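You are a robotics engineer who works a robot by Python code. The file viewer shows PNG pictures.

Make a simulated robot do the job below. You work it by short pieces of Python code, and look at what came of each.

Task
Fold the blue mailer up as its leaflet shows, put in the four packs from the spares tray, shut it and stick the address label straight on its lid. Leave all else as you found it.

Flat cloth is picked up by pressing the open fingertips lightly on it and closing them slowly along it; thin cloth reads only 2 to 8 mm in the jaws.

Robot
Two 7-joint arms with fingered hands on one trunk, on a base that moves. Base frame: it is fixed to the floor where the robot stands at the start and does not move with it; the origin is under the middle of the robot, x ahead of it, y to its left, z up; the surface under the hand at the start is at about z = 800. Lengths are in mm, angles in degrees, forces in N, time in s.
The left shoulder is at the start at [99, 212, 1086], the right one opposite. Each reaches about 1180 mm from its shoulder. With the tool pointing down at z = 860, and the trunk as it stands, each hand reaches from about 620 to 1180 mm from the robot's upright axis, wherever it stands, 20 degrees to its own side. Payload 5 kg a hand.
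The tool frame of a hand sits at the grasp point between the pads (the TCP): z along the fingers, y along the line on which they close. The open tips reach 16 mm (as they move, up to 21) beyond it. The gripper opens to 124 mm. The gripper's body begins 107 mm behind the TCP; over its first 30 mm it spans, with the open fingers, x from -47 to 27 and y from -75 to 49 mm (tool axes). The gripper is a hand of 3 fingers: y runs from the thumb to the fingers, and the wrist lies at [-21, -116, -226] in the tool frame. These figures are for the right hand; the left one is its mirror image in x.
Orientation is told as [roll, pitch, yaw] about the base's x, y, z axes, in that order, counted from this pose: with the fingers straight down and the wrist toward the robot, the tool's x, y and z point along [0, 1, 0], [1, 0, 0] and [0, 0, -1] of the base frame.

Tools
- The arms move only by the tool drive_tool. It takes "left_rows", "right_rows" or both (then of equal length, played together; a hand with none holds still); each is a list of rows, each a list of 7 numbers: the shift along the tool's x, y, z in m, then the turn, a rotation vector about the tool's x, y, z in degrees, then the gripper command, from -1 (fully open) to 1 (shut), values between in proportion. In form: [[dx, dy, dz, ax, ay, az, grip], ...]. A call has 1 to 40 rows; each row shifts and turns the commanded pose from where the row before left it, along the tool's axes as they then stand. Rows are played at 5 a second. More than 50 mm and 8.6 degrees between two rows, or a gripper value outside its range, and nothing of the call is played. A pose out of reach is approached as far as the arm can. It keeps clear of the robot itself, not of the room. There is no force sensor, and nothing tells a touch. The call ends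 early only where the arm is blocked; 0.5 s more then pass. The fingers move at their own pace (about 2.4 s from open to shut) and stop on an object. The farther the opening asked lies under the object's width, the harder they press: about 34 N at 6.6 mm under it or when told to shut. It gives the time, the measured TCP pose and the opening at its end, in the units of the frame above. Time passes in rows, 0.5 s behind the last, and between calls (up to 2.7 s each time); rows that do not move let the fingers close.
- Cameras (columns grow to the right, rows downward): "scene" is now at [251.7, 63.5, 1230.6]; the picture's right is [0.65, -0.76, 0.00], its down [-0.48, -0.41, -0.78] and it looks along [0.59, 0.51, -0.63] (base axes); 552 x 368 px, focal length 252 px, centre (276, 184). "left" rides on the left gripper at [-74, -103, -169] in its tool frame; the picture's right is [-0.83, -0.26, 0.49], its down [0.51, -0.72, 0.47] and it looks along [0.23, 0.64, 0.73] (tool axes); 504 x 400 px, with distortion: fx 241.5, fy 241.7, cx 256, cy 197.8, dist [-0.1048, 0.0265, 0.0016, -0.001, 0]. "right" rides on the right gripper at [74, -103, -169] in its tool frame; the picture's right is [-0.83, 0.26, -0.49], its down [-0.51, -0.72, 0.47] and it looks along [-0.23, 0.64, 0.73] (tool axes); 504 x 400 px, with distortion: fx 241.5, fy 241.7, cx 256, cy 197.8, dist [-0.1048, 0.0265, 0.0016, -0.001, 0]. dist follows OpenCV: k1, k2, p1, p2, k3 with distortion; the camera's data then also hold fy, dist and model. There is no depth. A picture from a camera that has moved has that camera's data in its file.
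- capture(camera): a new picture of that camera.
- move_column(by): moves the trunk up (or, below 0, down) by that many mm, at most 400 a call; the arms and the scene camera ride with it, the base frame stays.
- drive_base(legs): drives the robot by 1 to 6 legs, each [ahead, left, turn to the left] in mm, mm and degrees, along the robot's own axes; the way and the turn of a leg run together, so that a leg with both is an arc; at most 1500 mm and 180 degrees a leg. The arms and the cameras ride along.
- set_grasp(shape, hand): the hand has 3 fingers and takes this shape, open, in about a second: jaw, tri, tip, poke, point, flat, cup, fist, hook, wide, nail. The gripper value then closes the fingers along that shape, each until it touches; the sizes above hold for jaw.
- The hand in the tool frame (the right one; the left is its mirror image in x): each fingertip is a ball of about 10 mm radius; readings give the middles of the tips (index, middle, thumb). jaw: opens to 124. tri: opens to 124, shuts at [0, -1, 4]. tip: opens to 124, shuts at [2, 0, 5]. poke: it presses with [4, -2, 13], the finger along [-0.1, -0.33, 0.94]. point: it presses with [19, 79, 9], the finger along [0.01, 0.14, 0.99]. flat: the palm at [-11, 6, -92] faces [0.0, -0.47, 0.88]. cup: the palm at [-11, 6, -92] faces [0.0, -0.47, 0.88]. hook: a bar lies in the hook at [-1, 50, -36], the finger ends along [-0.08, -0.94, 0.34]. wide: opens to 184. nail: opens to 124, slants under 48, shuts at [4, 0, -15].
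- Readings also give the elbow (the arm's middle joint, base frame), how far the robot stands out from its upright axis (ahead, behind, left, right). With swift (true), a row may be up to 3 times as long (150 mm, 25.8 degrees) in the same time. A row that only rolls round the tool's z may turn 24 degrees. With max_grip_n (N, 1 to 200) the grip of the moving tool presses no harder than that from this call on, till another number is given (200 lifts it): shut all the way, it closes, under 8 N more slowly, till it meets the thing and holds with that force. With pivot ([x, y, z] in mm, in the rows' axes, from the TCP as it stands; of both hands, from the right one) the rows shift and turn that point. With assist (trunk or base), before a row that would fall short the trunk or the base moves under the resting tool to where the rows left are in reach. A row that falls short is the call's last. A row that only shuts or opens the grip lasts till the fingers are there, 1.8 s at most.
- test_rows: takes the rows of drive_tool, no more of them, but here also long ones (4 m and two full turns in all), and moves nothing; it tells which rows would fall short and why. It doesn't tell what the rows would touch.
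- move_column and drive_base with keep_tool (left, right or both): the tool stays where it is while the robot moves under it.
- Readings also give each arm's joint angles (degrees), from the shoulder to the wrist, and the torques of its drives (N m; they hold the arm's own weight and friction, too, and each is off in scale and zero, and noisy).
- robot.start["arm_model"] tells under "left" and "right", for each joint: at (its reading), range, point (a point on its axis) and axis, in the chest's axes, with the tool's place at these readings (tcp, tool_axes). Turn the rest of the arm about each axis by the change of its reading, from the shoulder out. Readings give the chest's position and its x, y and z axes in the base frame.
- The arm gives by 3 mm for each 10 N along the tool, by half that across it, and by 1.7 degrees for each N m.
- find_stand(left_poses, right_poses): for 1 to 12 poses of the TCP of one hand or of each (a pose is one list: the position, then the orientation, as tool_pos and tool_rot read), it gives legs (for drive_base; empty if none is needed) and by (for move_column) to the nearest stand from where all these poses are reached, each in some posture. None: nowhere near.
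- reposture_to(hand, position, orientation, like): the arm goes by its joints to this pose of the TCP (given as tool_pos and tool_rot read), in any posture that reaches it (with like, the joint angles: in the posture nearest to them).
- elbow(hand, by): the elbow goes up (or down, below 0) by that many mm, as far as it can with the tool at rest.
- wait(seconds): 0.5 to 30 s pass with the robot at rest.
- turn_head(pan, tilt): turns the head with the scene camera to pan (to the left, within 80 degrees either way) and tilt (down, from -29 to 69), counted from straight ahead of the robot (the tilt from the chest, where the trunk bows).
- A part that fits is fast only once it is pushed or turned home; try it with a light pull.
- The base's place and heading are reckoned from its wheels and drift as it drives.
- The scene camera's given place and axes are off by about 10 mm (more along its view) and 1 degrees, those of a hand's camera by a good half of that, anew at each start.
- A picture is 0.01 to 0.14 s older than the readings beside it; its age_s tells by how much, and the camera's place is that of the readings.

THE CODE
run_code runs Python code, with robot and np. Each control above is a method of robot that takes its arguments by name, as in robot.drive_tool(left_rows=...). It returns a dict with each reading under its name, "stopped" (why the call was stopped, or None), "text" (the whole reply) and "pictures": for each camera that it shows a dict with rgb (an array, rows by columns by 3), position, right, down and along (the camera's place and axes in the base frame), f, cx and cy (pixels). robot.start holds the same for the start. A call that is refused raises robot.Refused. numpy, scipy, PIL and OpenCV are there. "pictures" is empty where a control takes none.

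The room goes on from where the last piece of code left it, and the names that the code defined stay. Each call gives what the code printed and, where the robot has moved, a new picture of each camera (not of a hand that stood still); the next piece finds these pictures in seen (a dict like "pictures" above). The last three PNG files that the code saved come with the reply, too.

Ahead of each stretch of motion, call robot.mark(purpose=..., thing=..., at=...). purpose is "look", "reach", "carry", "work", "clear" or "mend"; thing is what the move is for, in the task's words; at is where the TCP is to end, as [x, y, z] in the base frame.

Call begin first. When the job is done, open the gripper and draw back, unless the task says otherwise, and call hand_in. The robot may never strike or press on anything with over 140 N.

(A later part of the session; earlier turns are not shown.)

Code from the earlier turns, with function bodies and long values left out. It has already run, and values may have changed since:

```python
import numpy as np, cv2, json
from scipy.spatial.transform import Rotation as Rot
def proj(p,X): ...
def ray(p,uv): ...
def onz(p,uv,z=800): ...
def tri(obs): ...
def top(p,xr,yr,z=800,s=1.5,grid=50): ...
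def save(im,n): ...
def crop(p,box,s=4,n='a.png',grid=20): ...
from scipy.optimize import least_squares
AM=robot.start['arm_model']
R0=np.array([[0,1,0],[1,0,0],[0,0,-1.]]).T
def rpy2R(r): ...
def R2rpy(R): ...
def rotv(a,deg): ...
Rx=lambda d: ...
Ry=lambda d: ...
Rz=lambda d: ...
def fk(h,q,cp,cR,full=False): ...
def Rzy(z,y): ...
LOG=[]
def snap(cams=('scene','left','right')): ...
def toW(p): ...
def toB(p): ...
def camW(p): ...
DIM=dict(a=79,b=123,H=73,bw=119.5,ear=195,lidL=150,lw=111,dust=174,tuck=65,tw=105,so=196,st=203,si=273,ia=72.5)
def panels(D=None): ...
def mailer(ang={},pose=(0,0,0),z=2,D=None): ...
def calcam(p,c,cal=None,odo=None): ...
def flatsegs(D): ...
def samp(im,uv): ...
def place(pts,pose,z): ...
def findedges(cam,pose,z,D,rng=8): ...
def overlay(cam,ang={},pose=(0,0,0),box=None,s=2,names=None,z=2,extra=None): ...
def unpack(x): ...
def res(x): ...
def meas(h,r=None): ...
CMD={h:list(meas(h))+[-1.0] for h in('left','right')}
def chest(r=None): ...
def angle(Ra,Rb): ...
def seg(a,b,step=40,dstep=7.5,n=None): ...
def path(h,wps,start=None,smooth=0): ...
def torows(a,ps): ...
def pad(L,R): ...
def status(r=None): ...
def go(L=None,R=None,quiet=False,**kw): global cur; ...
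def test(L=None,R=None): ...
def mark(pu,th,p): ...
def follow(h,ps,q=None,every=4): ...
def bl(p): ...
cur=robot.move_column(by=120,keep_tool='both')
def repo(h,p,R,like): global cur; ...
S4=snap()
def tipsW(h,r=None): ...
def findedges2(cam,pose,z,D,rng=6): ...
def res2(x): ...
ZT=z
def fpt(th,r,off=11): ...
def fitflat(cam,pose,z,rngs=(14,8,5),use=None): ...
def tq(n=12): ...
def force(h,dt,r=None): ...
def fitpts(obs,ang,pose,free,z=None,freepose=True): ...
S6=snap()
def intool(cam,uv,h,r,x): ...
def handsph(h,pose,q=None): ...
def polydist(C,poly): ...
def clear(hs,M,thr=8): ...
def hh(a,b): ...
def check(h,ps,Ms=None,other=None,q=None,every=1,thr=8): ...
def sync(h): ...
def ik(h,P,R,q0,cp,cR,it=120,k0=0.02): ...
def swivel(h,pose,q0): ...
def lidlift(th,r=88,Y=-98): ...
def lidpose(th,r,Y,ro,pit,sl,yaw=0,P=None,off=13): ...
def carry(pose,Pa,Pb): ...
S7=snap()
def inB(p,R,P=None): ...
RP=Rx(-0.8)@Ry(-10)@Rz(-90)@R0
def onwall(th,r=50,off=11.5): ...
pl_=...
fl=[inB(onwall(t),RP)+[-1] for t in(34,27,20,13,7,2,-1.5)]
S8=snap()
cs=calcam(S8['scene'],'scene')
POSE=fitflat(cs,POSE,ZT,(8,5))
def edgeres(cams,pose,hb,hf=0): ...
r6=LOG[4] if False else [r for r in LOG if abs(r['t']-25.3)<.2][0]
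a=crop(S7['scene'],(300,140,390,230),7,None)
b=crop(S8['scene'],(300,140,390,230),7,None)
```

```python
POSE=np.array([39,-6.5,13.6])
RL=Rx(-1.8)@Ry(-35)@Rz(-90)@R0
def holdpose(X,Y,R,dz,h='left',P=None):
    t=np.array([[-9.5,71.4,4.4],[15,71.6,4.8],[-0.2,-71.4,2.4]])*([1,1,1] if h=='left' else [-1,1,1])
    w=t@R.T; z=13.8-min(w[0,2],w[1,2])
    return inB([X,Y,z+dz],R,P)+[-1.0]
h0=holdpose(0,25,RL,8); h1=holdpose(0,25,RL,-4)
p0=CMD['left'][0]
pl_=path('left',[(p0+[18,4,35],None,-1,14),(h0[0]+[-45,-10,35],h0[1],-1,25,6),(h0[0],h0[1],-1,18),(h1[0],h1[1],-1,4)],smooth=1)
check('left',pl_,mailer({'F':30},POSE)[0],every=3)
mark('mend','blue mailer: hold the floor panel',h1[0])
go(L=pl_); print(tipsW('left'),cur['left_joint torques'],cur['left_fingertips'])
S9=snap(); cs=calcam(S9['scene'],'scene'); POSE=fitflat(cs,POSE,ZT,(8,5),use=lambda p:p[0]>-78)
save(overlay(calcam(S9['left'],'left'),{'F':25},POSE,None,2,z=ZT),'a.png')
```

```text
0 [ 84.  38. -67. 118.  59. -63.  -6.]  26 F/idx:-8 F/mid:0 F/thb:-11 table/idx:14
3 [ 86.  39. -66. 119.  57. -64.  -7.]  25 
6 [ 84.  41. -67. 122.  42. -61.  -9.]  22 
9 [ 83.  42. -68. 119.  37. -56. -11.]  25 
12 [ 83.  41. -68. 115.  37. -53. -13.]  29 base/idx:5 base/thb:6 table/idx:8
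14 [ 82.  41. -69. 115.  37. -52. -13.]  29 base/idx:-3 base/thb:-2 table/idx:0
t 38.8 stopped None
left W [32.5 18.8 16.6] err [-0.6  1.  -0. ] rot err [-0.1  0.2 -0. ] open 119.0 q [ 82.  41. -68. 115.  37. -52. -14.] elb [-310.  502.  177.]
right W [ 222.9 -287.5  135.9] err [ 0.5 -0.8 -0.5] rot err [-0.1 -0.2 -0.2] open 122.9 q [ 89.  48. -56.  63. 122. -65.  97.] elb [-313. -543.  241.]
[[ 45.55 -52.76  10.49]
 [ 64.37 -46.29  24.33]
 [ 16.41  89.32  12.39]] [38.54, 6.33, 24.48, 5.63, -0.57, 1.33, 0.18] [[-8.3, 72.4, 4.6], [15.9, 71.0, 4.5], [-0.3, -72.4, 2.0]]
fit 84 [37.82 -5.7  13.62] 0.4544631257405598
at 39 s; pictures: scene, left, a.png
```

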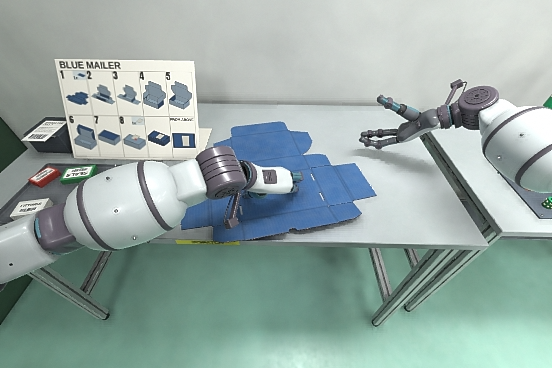

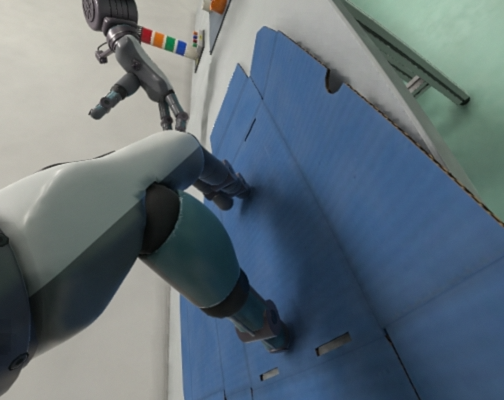

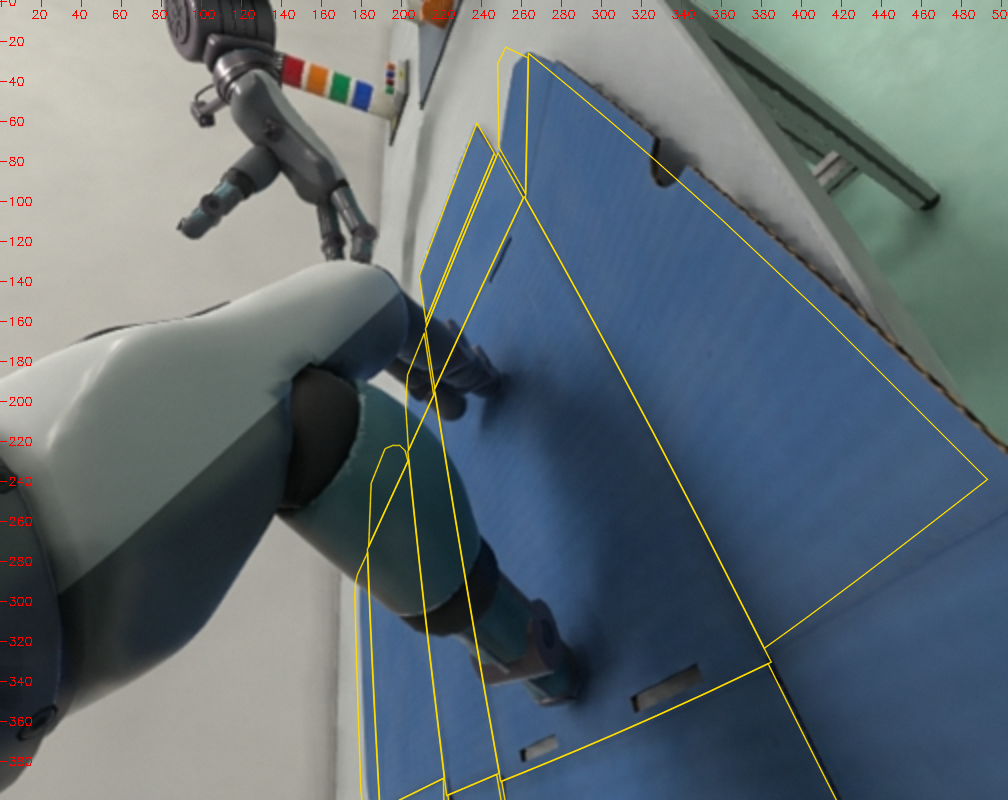

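```python
t0=np.array(cur['left_joint torques'])
go(L=path('left',[(CMD['left'][0]+[0,0,-5],None,None,2.5)])); print(tipsW('left'),cur['left_joint torques'],cur['left_fingertips'],force('left',np.array(cur['left_joint torques'])-t0))
```

```text
t 39.6 stopped None
left W [32.1 17.6 16.1] err [-1.  -0.2  4.5] rot err [-0.5 -0.  -0. ] open 116.2 q [ 82.  41. -68. 115.  36. -52. -14.] elb [-312.  503.  176.]
right W [ 222.4 -287.5  136.2] err [-0.1 -0.8 -0.2] rot err [-0.1 -0.2 -0.2] open 122.9 q [ 89.  48. -56.  63. 122. -65.  97.] elb [-313. -543.  241.]
[[ 44.96 -53.38  12.27]
 [ 63.93 -47.47  24.35]
 [ 17.75  88.41  12.15]] [34.81, 7.61, 21.01, 3.95, -0.19, 0.5, 0.35] [[-7.3, 71.8, 3.1], [15.9, 71.0, 4.5], [1.6, -72.3, 2.4]] [ 0.04 -0.39  5.79]
at 40 s; pictures: scene, left
```

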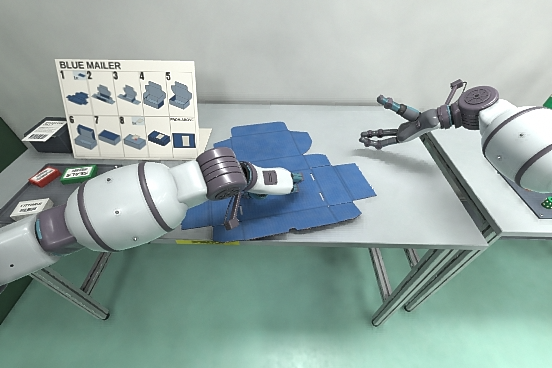

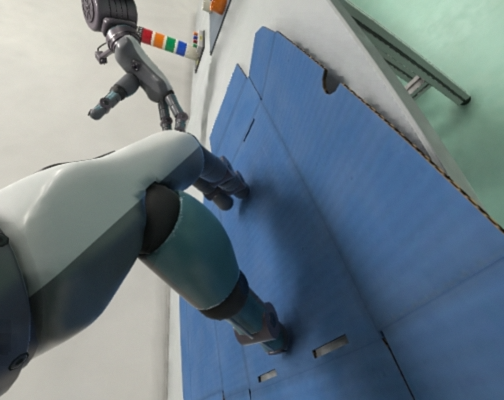

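```python
P1=np.array([-20,-8,0.])
tgt=carry(CMD['left'],POSE,P1)
mark('mend','blue mailer: turn it square',tgt[0])
go(L=seg(CMD['left'],tgt,n=8))
S10=snap(); cs=calcam(S10['scene'],'scene')
ps=fitflat(cs,P1,ZT,use=lambda p:p[0]>-78)
save(overlay(cs,{'F':13},ps,(160,105,400,270),5,z=ZT),'a.png')
```

```text
t 41.8 stopped None
left W [-17.2  16.4  17.9] err [1.9 0.4 6.3] rot err [-0.6 -0.9  0.4] open 110.5 q [ 84.  47. -72. 119.  47. -44. -26.] elb [-327.  539.  203.]
right W [ 222.1 -287.2  136.2] err [-0.3 -0.5 -0.2] rot err [-0.1 -0.2 -0.2] open 122.9 q [ 89.  48. -56.  63. 122. -65.  97.] elb [-313. -543.  241.]
fit 18 [-22.01 -19.99   0.11] 2.160227320100205
at 42 s; pictures: scene, left, a.png
```

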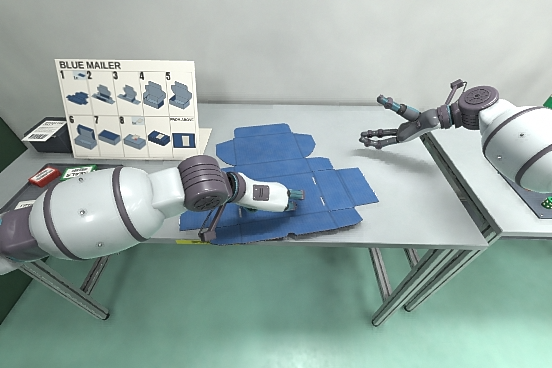

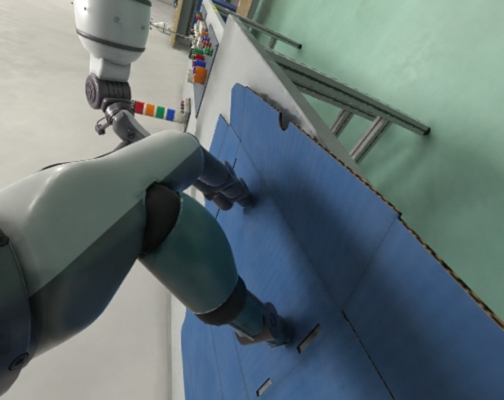

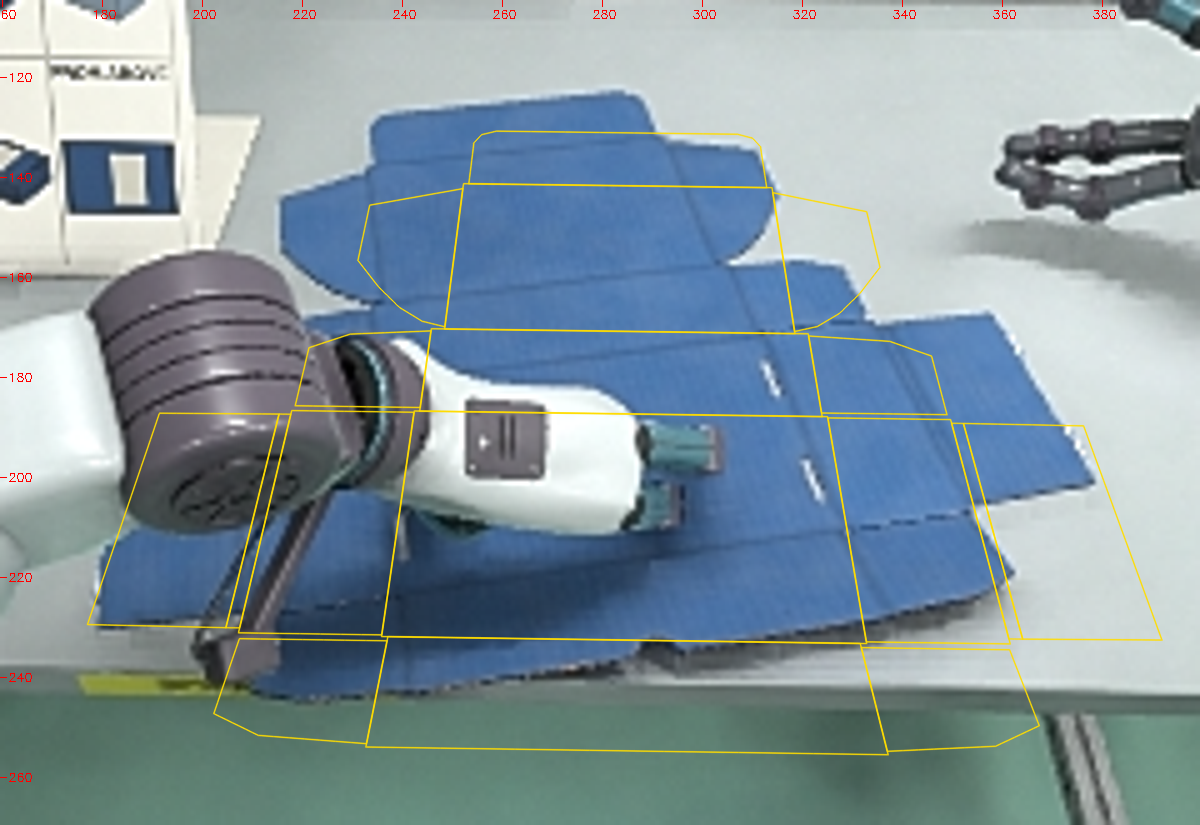

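```python
POSE=fitflat(cs,[25,-6,10],ZT,(12,8,5),use=lambda p:p[0]>-78)
cl=calcam(S10['left'],'left')
save(overlay(cs,{'F':13},POSE,(160,105,400,270),5,z=ZT),'a.png')
save(overlay(cl,{'F':13},POSE,(190,60,504,400),3,z=ZT),'b.png')
print(mailer({'F':13},POSE,ZT)[0]['F'])
```

```text
fit 102 [25.14 -6.69 11.47] 0.537168163620187
[[ -28.79 -139.9     3.38]
 [ -76.43   94.98    3.38]
 [-145.74   80.92   19.71]
 [ -98.1  -153.95   19.71]]
at 42 s; pictures: a.png, b.png
```

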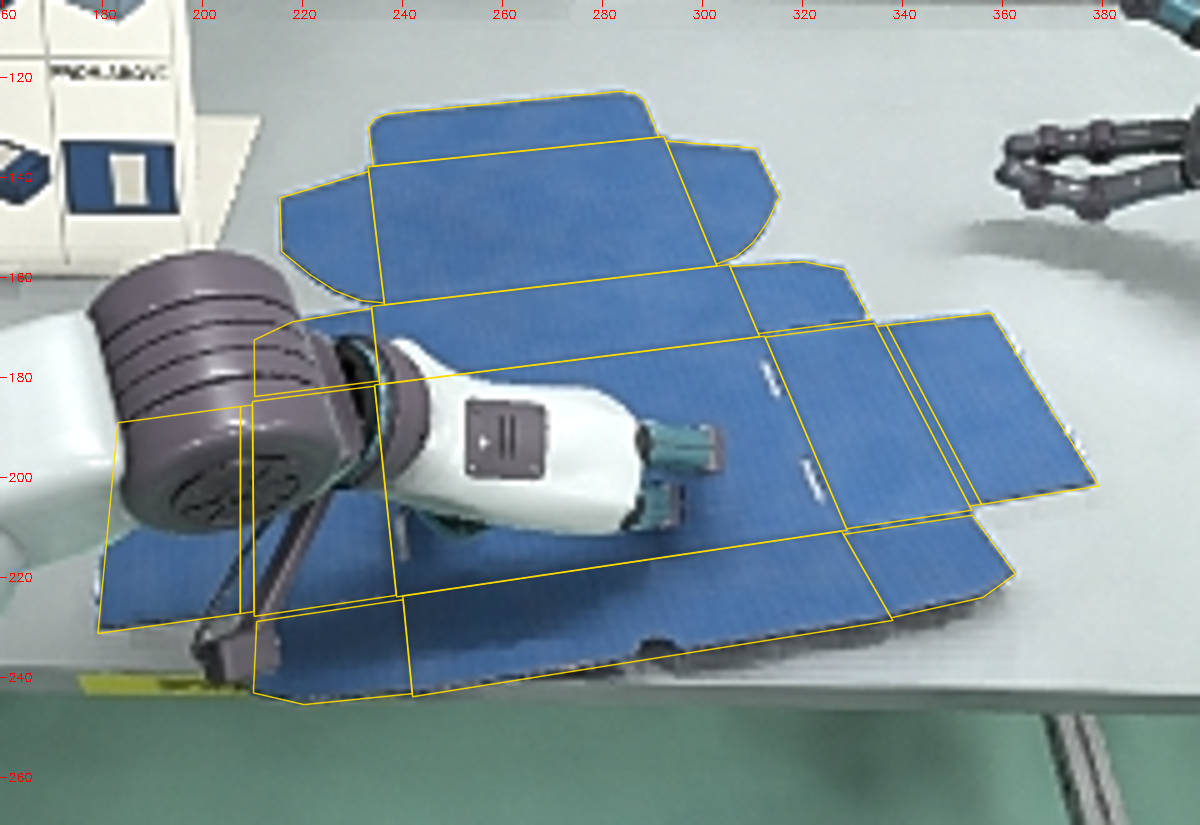

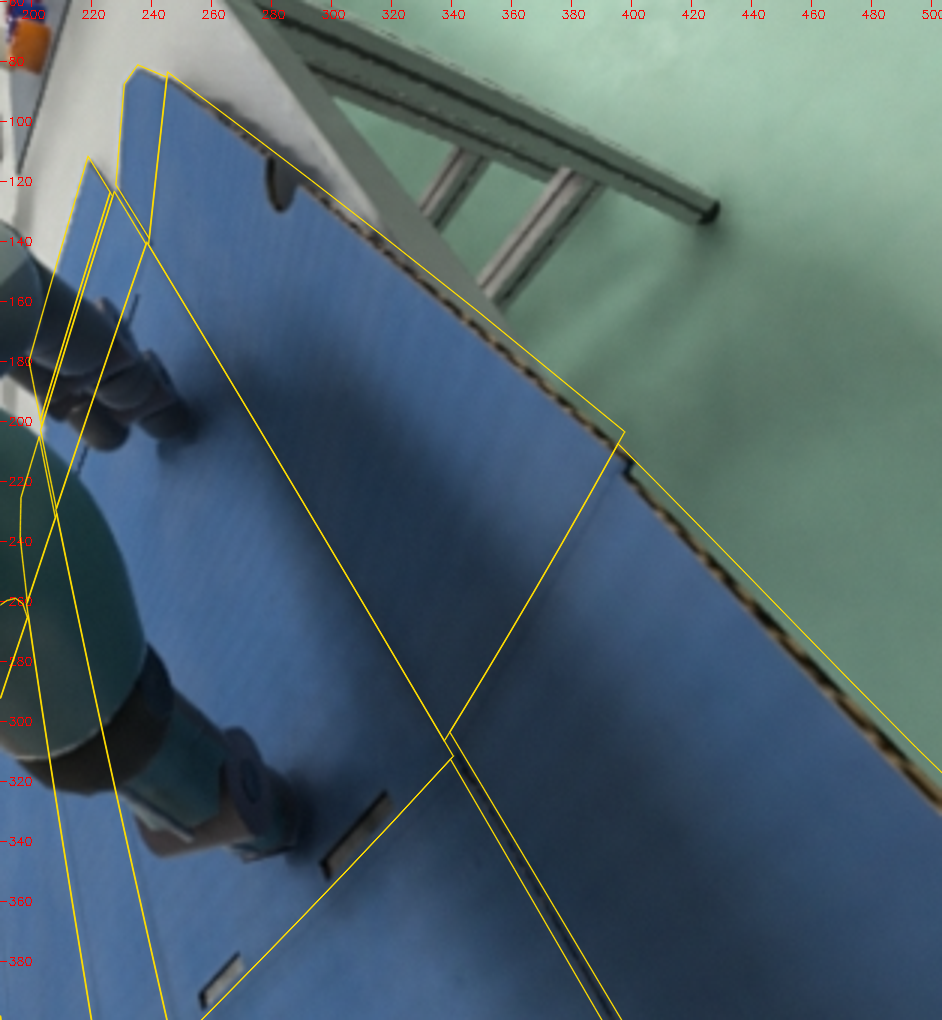

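```python
def pinchF(th,P,h=0,r=54,Y=85,g=1.0,dx=0):
    t=np.radians(th); R=Ry(th-90)@R0
    p=np.array([-79.3+dx-r*np.cos(t),Y,2+h+r*np.sin(t)])-R@[0,0,4.5]
    return inB(p,R,P)+[g]
RT=Rz(POSE[2])@Ry(-57)@R0; THo=np.array([0,-31,3.5]); g40=1-40/62
thb=lambda b,R=RT:[np.array(b,float)-R@THo,R,g40]
P1=np.array([0,-8,0.])
cp0,cR0=chest(); _chest=chest
def chest(r=None): return cp0+[-70,0,0],cR0
p0=CMD['left'][0]
pl_=path('left',[(p0+[-5,0,45],None,-0.8,20),([-130,40,110],Rz(-35)@Ry(-45)@R0,0,30,7),(thb([-172,39,30])[0],RT,g40,25,7),(thb([-162,41,4])[0],RT,g40,12)],smooth=2)
q=check('left',pl_,mailer({'F':12},POSE)[0],every=3)
seq=[thb([-139,46,4]),thb([-138,46,15]),thb([-122,49,20]),pinchF(36,POSE),pinchF(14,(POSE+P1)/2,65,dx=5),pinchF(-8,P1,130,dx=22),pinchF(20,P1,60),pinchF(50,P1,3),pinchF(90,P1,3),pinchF(105,P1,3),pinchF(120,P1,3),pinchF(130,P1,3)]
check('left',seq,mailer({'F':12},POSE)[0],q=q)
print('right')
LW=[(25,72,-100,5,0,0,-8),(45,72,-100,30,10,0,-5),(60,72,-100,45,16,3,0),(75,72,-100,58,18,6,0),(90,72,-100,66,18,10,2),(105,70,-100,74,16,14,2),(117,68,-100,80,14,17,2)]
q=check('right',[lidpose(*w) for w in LW],[mailer({'F':88,'B':w[0],'lid':0},P1)[0] for w in LW],thr=10)
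chest=_chest
```

```text
0 [ 89.  43. -74. 109.  57. -42. -34.]  35 base/idx:7 base/thb:8 table/idx:10
3 [ 88.  46. -70. 114.  55. -42. -27.]  30 
6 [ 76.  49. -61. 121.  43. -36.  -6.]  23 
9 [ 59.  49. -47. 127.  27. -34.  15.]  17 
12 [ 41.  41. -32. 133.  10. -36.  30.]  11 
15 [ 26.  21. -27. 136. -20. -41.  32.]  8 
18 [ 13.  -3. -24. 131. -55. -32.  39.]  13 
21 [ 10. -11. -22. 126. -76. -27.  53.]  12 
22 [ 10. -11. -22. 125. -78. -27.  56.]  12 
0 [ 13. -10. -20. 123. -75. -27.  54.]  13 F/thb:0
1 [ 14. -10. -21. 124. -72. -28.  51.]  13 F/thb:-11
2 [ 16. -10. -20. 123. -69. -29.  49.]  13 F/thb:-8 table/thb:9
3 [ 16.  -9. -21. 124. -65. -32.  46.]  14 F/thb:-4 table/thb:14
4 [  12.   -7.  -16.  121. -130.  -17.  113.]  16 
5 [  25.   15.  -28.  112. -137.  -44.  132.]  27 
6 [  10.  -13.   -9.  127. -118.    1.  102.]  10 
7 [  17.  -23.    0.  133. -164.   44.  146.] IK!13 0 
8 [  49.   -4.  -12.  124. -164.  103.  172.] IK!85 0 
9 [  58.   -3.  -11.  112. -164.  115.  172.] IK!53 0 
10 [  66.   -4.  -11.   98. -164.  115.  172.] IK!54 0 
11 [  70.   -5.  -10.   88. -164.  115.  172.] IK!65 0 
right
0 [ 92.  38. -63.  67. 115. -61. 106.]  49 B/idx:1 B/mid:-2 lid/idx:0 lid/mid:4 eBR/idx:1 eBR/mid:-12 dR/idx:-8 table/mid:2
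1 [ 80.  42. -53.  75. 120. -51.  77.]  44 B/idx:3 B/mid:-1 lid/idx:2 lid/mid:5 eBR/idx:2 eBR/mid:-15 dR/idx:-5 table/mid:11
2 [ 77.  40. -47.  72. 125. -57.  55.]  39 B/idx:6 B/mid:-1 lid/idx:4 lid/mid:5 eBR/idx:7 eBR/mid:-8 eBR/palm2:8 dR/idx:-1 dR/mid:10
3 [ 73.  41. -43.  77. 124. -55.  43.]  40 B/idx:7 B/mid:-2 lid/idx:4 lid/mid:5 eBR/idx:9 eBR/mid:-3 dR/idx:0 dR/mid:9
4 [ 72.  43. -43.  80. 122. -55.  36.]  42 B/idx:9 B/mid:-3 lid/idx:6 lid/mid:3 eBR/mid:3 dR/idx:4 dR/mid:8
5 [ 69.  45. -42.  86. 118. -50.  32.]  46 B/idx:9 B/mid:-4 lid/idx:8 lid/mid:4 eBR/mid:4 dR/idx:7 dR/mid:8
6 [ 67.  47. -42.  91. 115. -46.  28.]  49 B/idx:9 B/mid:-5 lid/idx:9 lid/mid:4 eBR/mid:3 dR/idx:9 dR/mid:8
at 42 s; pictures: none, as the robot has not moved
```

```python
EZ={'left':200,'right':230}
def ik(h,P,R,q0,cp,cR,it=120,k0=0.02):
    rg=np.array(AM[h]['range']); q=np.array(q0,float); mid=rg.mean(1); half=(rg[:,1]-rg[:,0])/2
    for k in range(it):
        p,r,pts,axs=fk(h,q,cp,cR,True)
        e=np.r_[(P-p)/300,Rot.from_matrix(R@r.T).as_rotvec()]
        J=np.vstack([np.cross(axs,p-pts).T/300,axs.T])
        n=np.linalg.norm(e); e=e*min(1,0.3/max(n,1e-9))
        u=(q-mid)/half; g=-k0*np.sign(u)*np.clip(abs(u)-.88,0,1)*60; g[3]=0
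        if k0: g[:3]+=np.clip((EZ[h]-pts[3][2])/400,-.15,.15)*np.cross(axs[:3],pts[3]-pts[:3])[:,2]/400
        g*=(k<it-8)
        Jp=J.T@np.linalg.inv(J@J.T+1e-3*np.eye(6))
        dq=Jp@e+(np.eye(7)-Jp@J)@g
        q=np.clip(q+np.degrees(dq),rg[:,0],rg[:,1])
    p,r=fk(h,q,cp,cR)
    return q,np.linalg.norm(P-p),np.degrees(np.linalg.norm(Rot.from_matrix(R@r.T).as_rotvec())),np.min(half-abs(q-mid))
def chest(r=None): return cp0+[-70,0,0],cR0
q=check('left',pl_,mailer({'F':12},POSE)[0],every=3)
check('left',seq,mailer({'F':12},POSE)[0],q=q)
chest=_chest
```

```text
0 [ 86.  42. -69. 109.  57. -45. -37.]  35 base/idx:7 base/thb:8 table/idx:10
3 [ 84.  45. -66. 114.  55. -44. -29.]  30 
6 [ 80.  50. -65. 121.  41. -34.  -2.]  23 
9 [ 74.  55. -65. 127.  13. -30.  37.]  17 
12 [ 72.  57. -70. 133. -18. -39.  76.]  11 
15 [ 82.  51. -92. 136. -37. -72.  92.]  8 
18 [  89.   37. -107.  131.  -42. -105.   97.]  10 
21 [  86.   33. -106.  126.  -45. -112.   97.]  3 
22 [  86.   33. -107.  125.  -45. -112.   99.]  3 
0 [  87.   33. -107.  123.  -43. -110.  101.]  5 F/thb:0
1 [  87.   34. -105.  124.  -42. -110.   99.]  5 F/thb:-11
2 [  88.   34. -104.  123.  -41. -108.  100.]  7 F/thb:-8 table/thb:9
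3 [  89.   34. -105.  124.  -38. -108.  100.]  7 F/thb:-4 table/thb:14
4 [  87.   37. -110.  121.  -65. -106.  101.]  9 
5 [  87.   39. -110.  112.  -86. -105.  109.]  10 
6 [  89.   43. -111.  127.  -60.  -99.  104.]  16 
7 [ 86.  47. -93. 132. -23. -87.  94.]  12 
8 [ 86.  41. -65. 120.  34. -90.  68.]  24 
9 [ 88.  36. -61. 109.  48. -96.  60.]  19 
10 [  90.   31.  -59.   96.   59. -102.   54.]  13 
11 [  93.   28.  -61.   86.   67. -105.   50.]  10
at 42 s; pictures: none, as the robot has not moved
```

```python
mark('reach','blue mailer: front wall',pl_[-1][0])
cur=robot.drive_base(legs=[[-70,0,0]],keep_tool='left'); print(cur['robot x, y, heading'])
CMD['right'][:2]=meas('right'); print(sync('left'),sync('right')); status()
p0=CMD['left'][0]
pl_=path('left',[(p0+[-5,0,45],None,-0.8,20),([-130,40,110],Rz(-35)@Ry(-45)@R0,0,30,7),(thb([-172,39,30])[0],RT,g40,25,7),(thb([-162,41,4])[0],RT,g40,12)],smooth=2)
test(L=pl_)
go(L=pl_); print(cur['left_fingertips'],tipsW('left'))
S11=snap(); cs=calcam(S11['scene'],'scene'); POSE=fitflat(cs,POSE,ZT,(8,5),use=lambda p:p[0]>-78)
save(overlay(calcam(S11['left'],'left'),{'F':12},POSE,(100,100,504,400),3,z=ZT,names=['F','eFL','base'],extra=tipsW('left')),'b.png')
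```

```text
[-99.8, -129.3, 18.8]
[1.25 0.61 4.16] [ 0.02 -0.1  -0.79]
t 45.0 stopped None
left W [-19.3  16.6  16.4] err [-1.5  0.   0.6] rot err [ 0.5 -0.3  0. ] open 109.6 q [ 88.  43. -73. 109.  56. -42. -35.] elb [-364.  516.  210.]
right W [ 152.5 -288.7  137.4] err [-0.   0.1  0.8] rot err [0. 0. 0.] open 122.9 q [ 89.  48. -56.  63. 122. -65.  97.] elb [-386. -544.  243.]
23 rows: every row is in reach
left fingertips at the last pose, as now bent (base frame): [[513.0, 122.0, 893.0], [500.0, 144.0, 889.0], [440.0, 91.0, 773.0]]
t 50.9 stopped None
left W [-149.9   42.4   30.8] err [-1.6 -1.4 -1.1] rot err [ 0.5 -0.2  0.1] open 41.0 q [ 22.  12. -38. 125. -75. -54.  66.] elb [-722.  289.  -70.]
right W [ 153.9 -289.6  137.1] err [ 1.5 -0.8  0.5] rot err [-0.   0.1  0. ] open 122.9 q [ 89.  48. -56.  63. 122. -65.  97.] elb [-386. -544.  243.]
[[-8.0, 28.8, 4.7], [14.7, 30.7, 4.7], [-0.4, -30.8, 3.4]] [[-129.17   38.34   52.44]
 [-132.71   60.77   54.21]
 [-163.38   39.47    3.04]]
fit 132 [24.66 -6.59 11.45] 0.6406714993266718
at 51 s; pictures: scene, right, left, b.png
```

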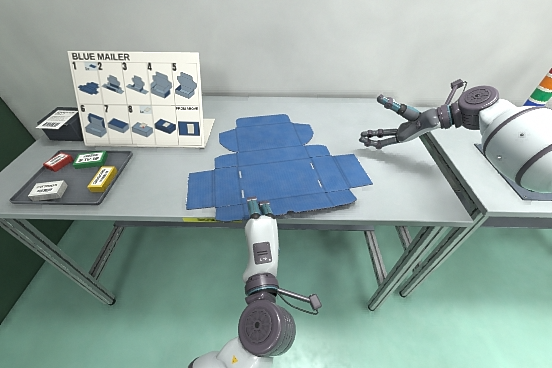

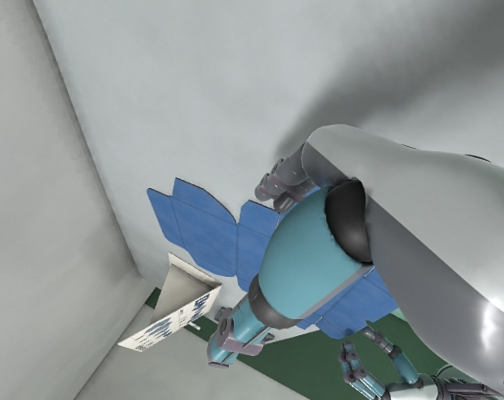

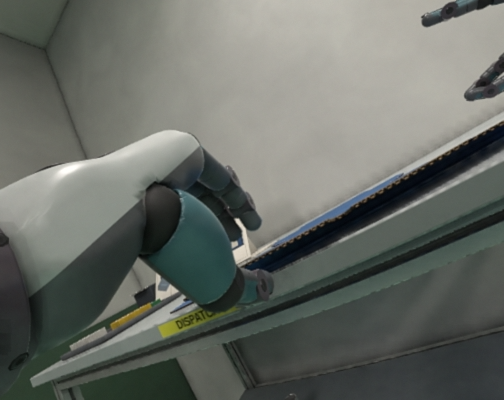

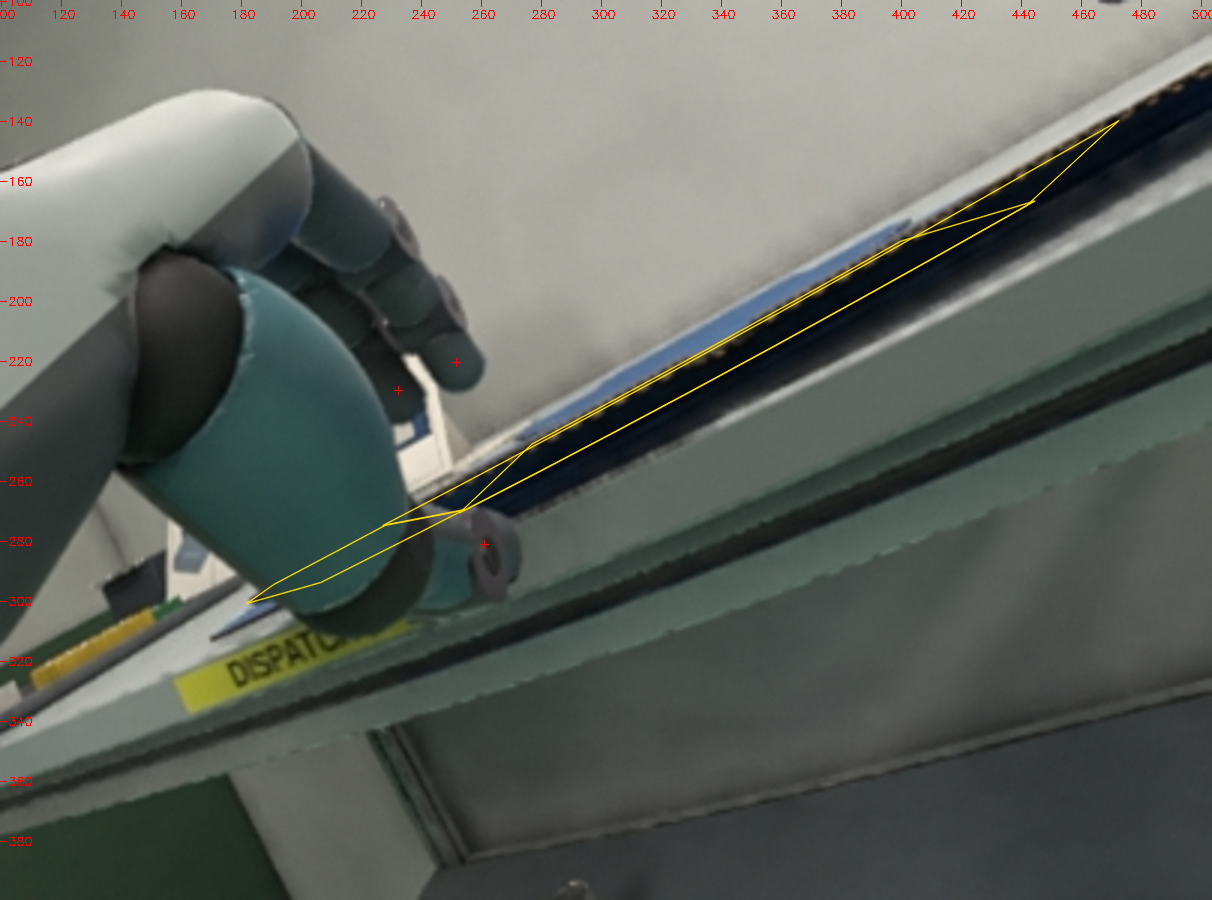

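```python
pa=pinchF(36,POSE)
w=[thb([-139,46,4])+[12],thb([-137,46,16])+[7],thb([-122,49,21])+[8]]
pl_=path('left',w)
pl_+= [[p,R,1.0] for p,R,_ in seg(pl_[-1],pa,n=4)]+[pa]*2
mark('reach','blue mailer: pinch the front wall',pa[0])
go(L=pl_); print(cur['left_fingertips'],tipsW('left'))
S12=snap(); cs=calcam(S12['scene'],'scene'); POSE=fitflat(cs,POSE,ZT,(8,5),use=lambda p:p[0]>-78)
save(overlay(calcam(S12['left'],'left'),{'F':36},POSE,(100,100,504,400),3,z=ZT,names=['F','eFL','base'],extra=tipsW('left')),'b.png')
```

```text
t 54.0 stopped None
left W [-116.5   50.2   35.2] err [-0.2 -1.4 -1.2] rot err [ 0.6 -0.2  0.1] open 12.7 q [ 27.  13. -37. 124. -66. -56.  62.] elb [-681.  297.  -74.]
right W [ 153.8 -289.5  137.1] err [ 1.3 -0.8  0.5] rot err [-0.   0.1  0. ] open 122.9 q [ 89.  48. -56.  63. 122. -65.  97.] elb [-386. -544.  243.]
[[-7.8, 5.1, 4.1], [14.6, 7.1, 3.4], [0.1, -26.7, 2.6]] [[-108.74   43.76   36.88]
 [-112.63   65.81   39.12]
 [-129.74   47.77   12.  ]]
fit 131 [37.67 -6.12 10.87] 0.6303670914493864
at 54 s; pictures: scene, left, b.png
```

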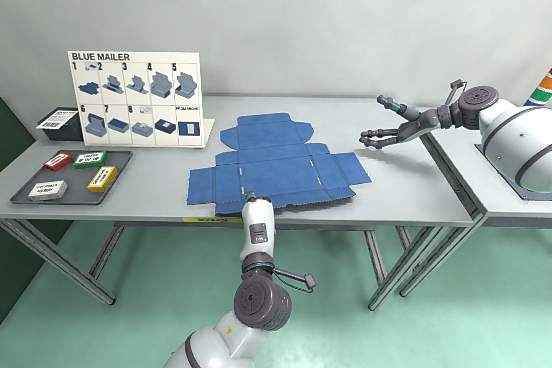

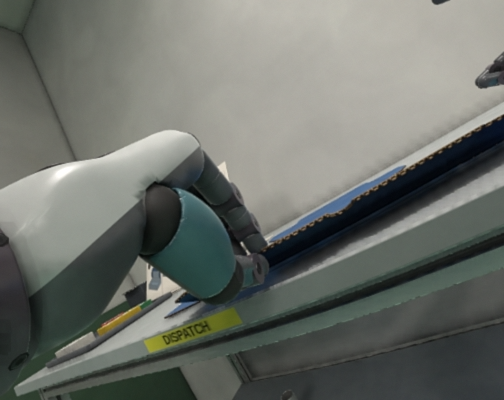

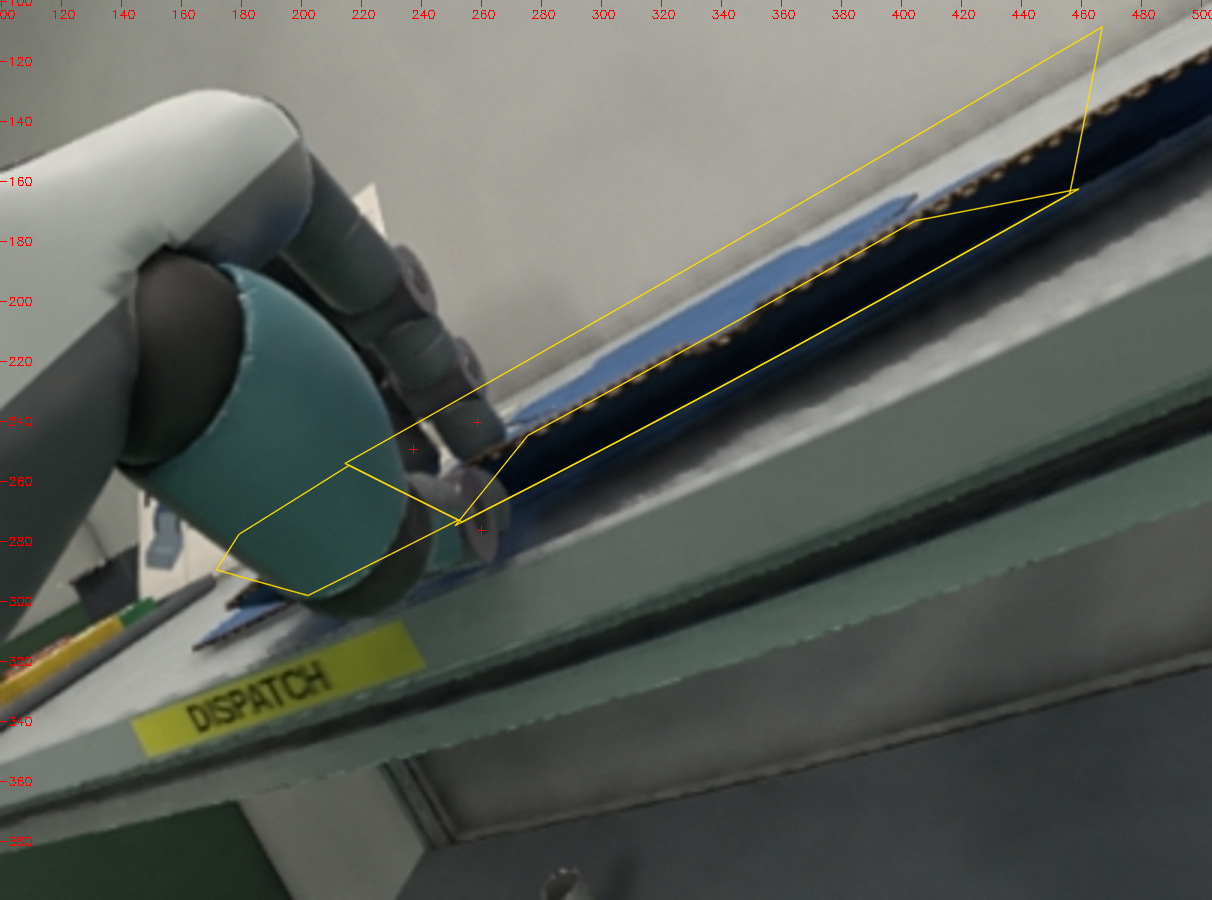

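```python
crop(S12['left'],(200,200,320,320),9,'a.png',10)
save(overlay(calcam(S12['right'],'right'),{'F':18},POSE,(310,290,430,400),9,z=ZT,names=['F','eFL','base'],extra=tipsW('left')),'b.png')
save(overlay(calcam(S12['left'],'left'),{'F':18},POSE,(140,100,504,340),3,z=ZT,names=['F','eFL','base','oL','iL'],extra=tipsW('left')),'c.png')
r=robot.capture(camera='left'); print(r['text'])
```

```text
taken
at 54 s; pictures: a.png, b.png, c.png
```

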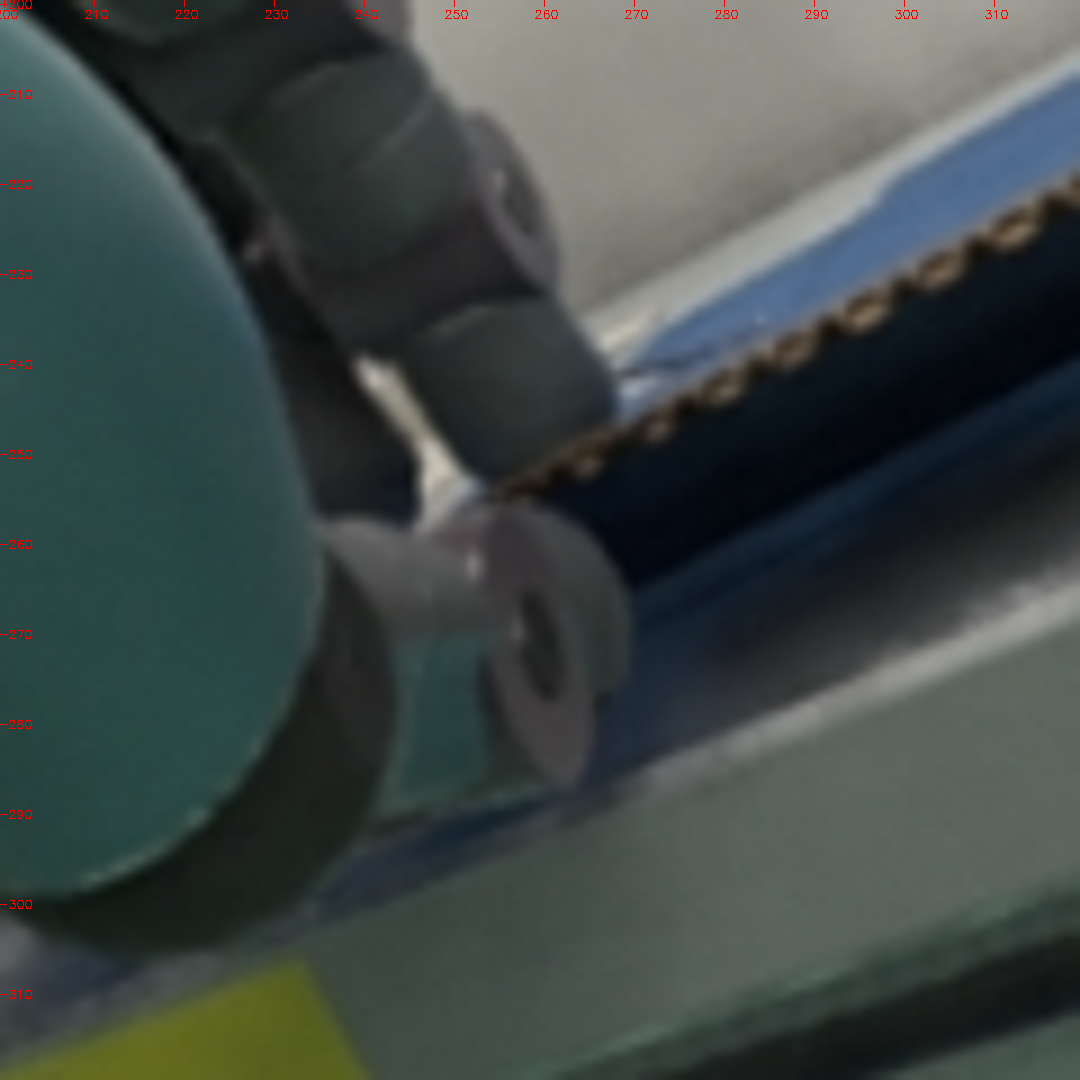

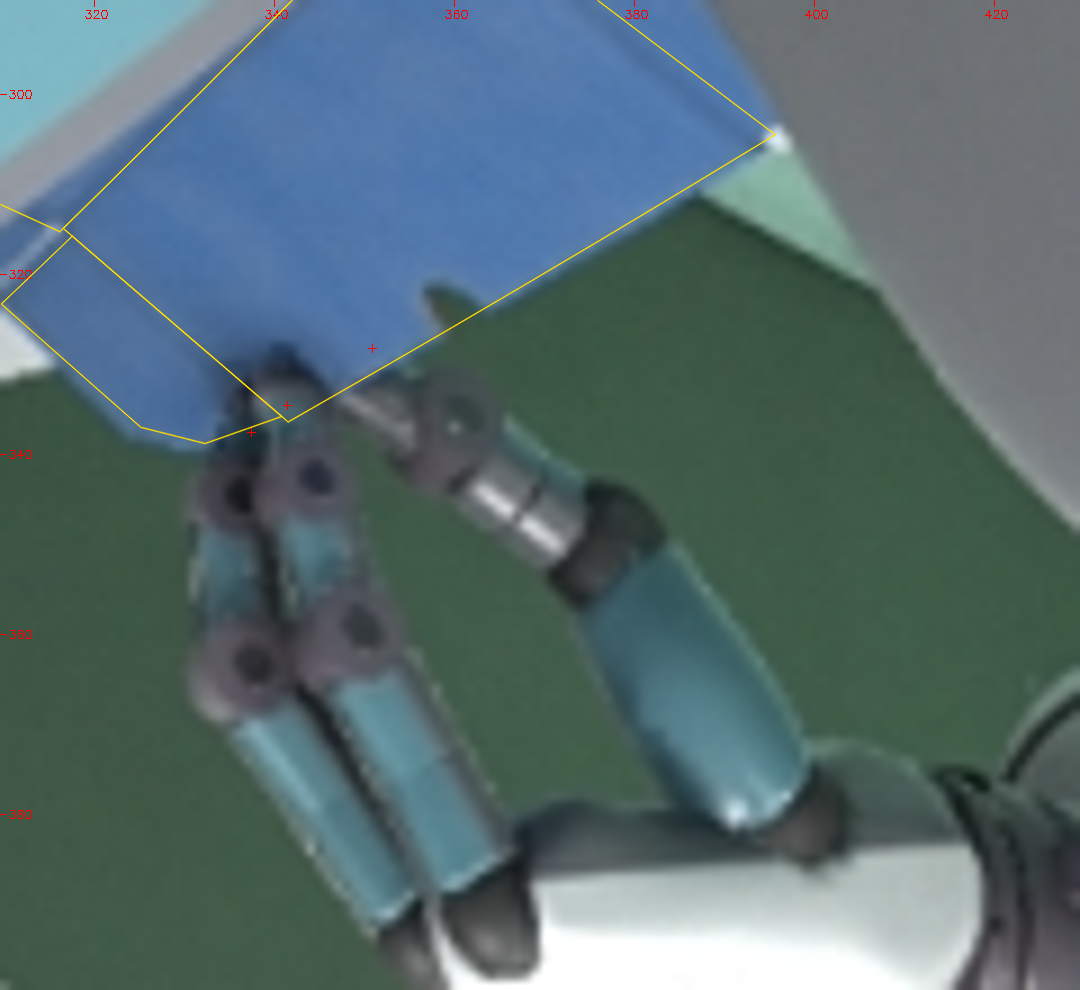

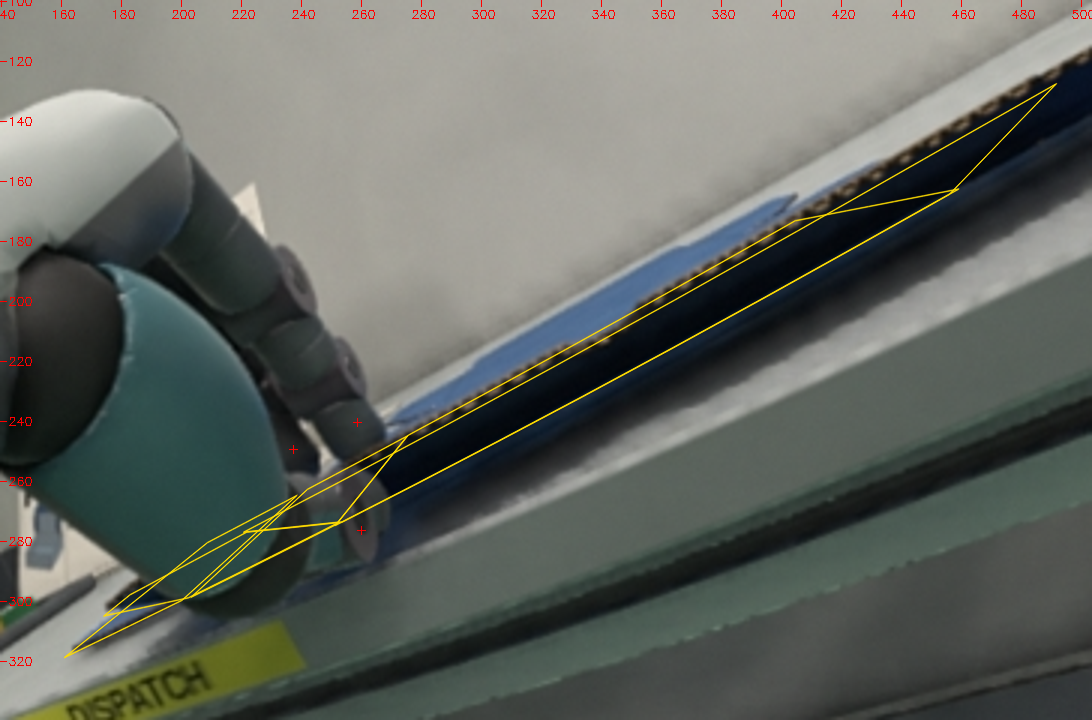

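```python
cur=robot.wait(seconds=0.5); status(); print(cur['left_fingertips'],tipsW('left'))
S13=snap(); cl=calcam(S13['left'],'left'); cr=calcam(S13['right'],'right'); cs=calcam(S13['scene'],'scene')
save(overlay(cl,{'F':20},POSE,(200,160,400,320),6,z=ZT,names=['x'],extra=tipsW('left')),'a.png')
save(overlay(cr,{'F':20},POSE,(300,260,430,400),8,z=ZT,names=['x'],extra=tipsW('left')),'b.png')
save(overlay(cs,{'F':20},POSE,(200,160,370,240),7,z=ZT,names=['F','eFL','eFR','base'],extra=tipsW('left')),'c.png')
```

```text
t 55.0 stopped None
left W [-117.6   51.2   37.4] err [-1.3 -0.4  1. ] rot err [ 0.5 -0.4  0.1] open 0.1 q [ 27.  13. -37. 124. -66. -56.  62.] elb [-681.  297.  -74.]
right W [ 153.6 -289.7  137.3] err [ 1.1 -0.9  0.7] rot err [-0.   0.1  0.1] open 122.9 q [ 89.  48. -56.  63. 122. -65.  97.] elb [-386. -544.  243.]
[[-8.3, -0.3, 3.9], [15.9, 0.7, 3.0], [-0.8, -16.7, 1.4]] [[-113.01   43.67   34.83]
 [-118.01   67.34   36.34]
 [-125.85   48.78   22.99]]
at 55 s; pictures: scene, left, a.png, b.png, c.png
```

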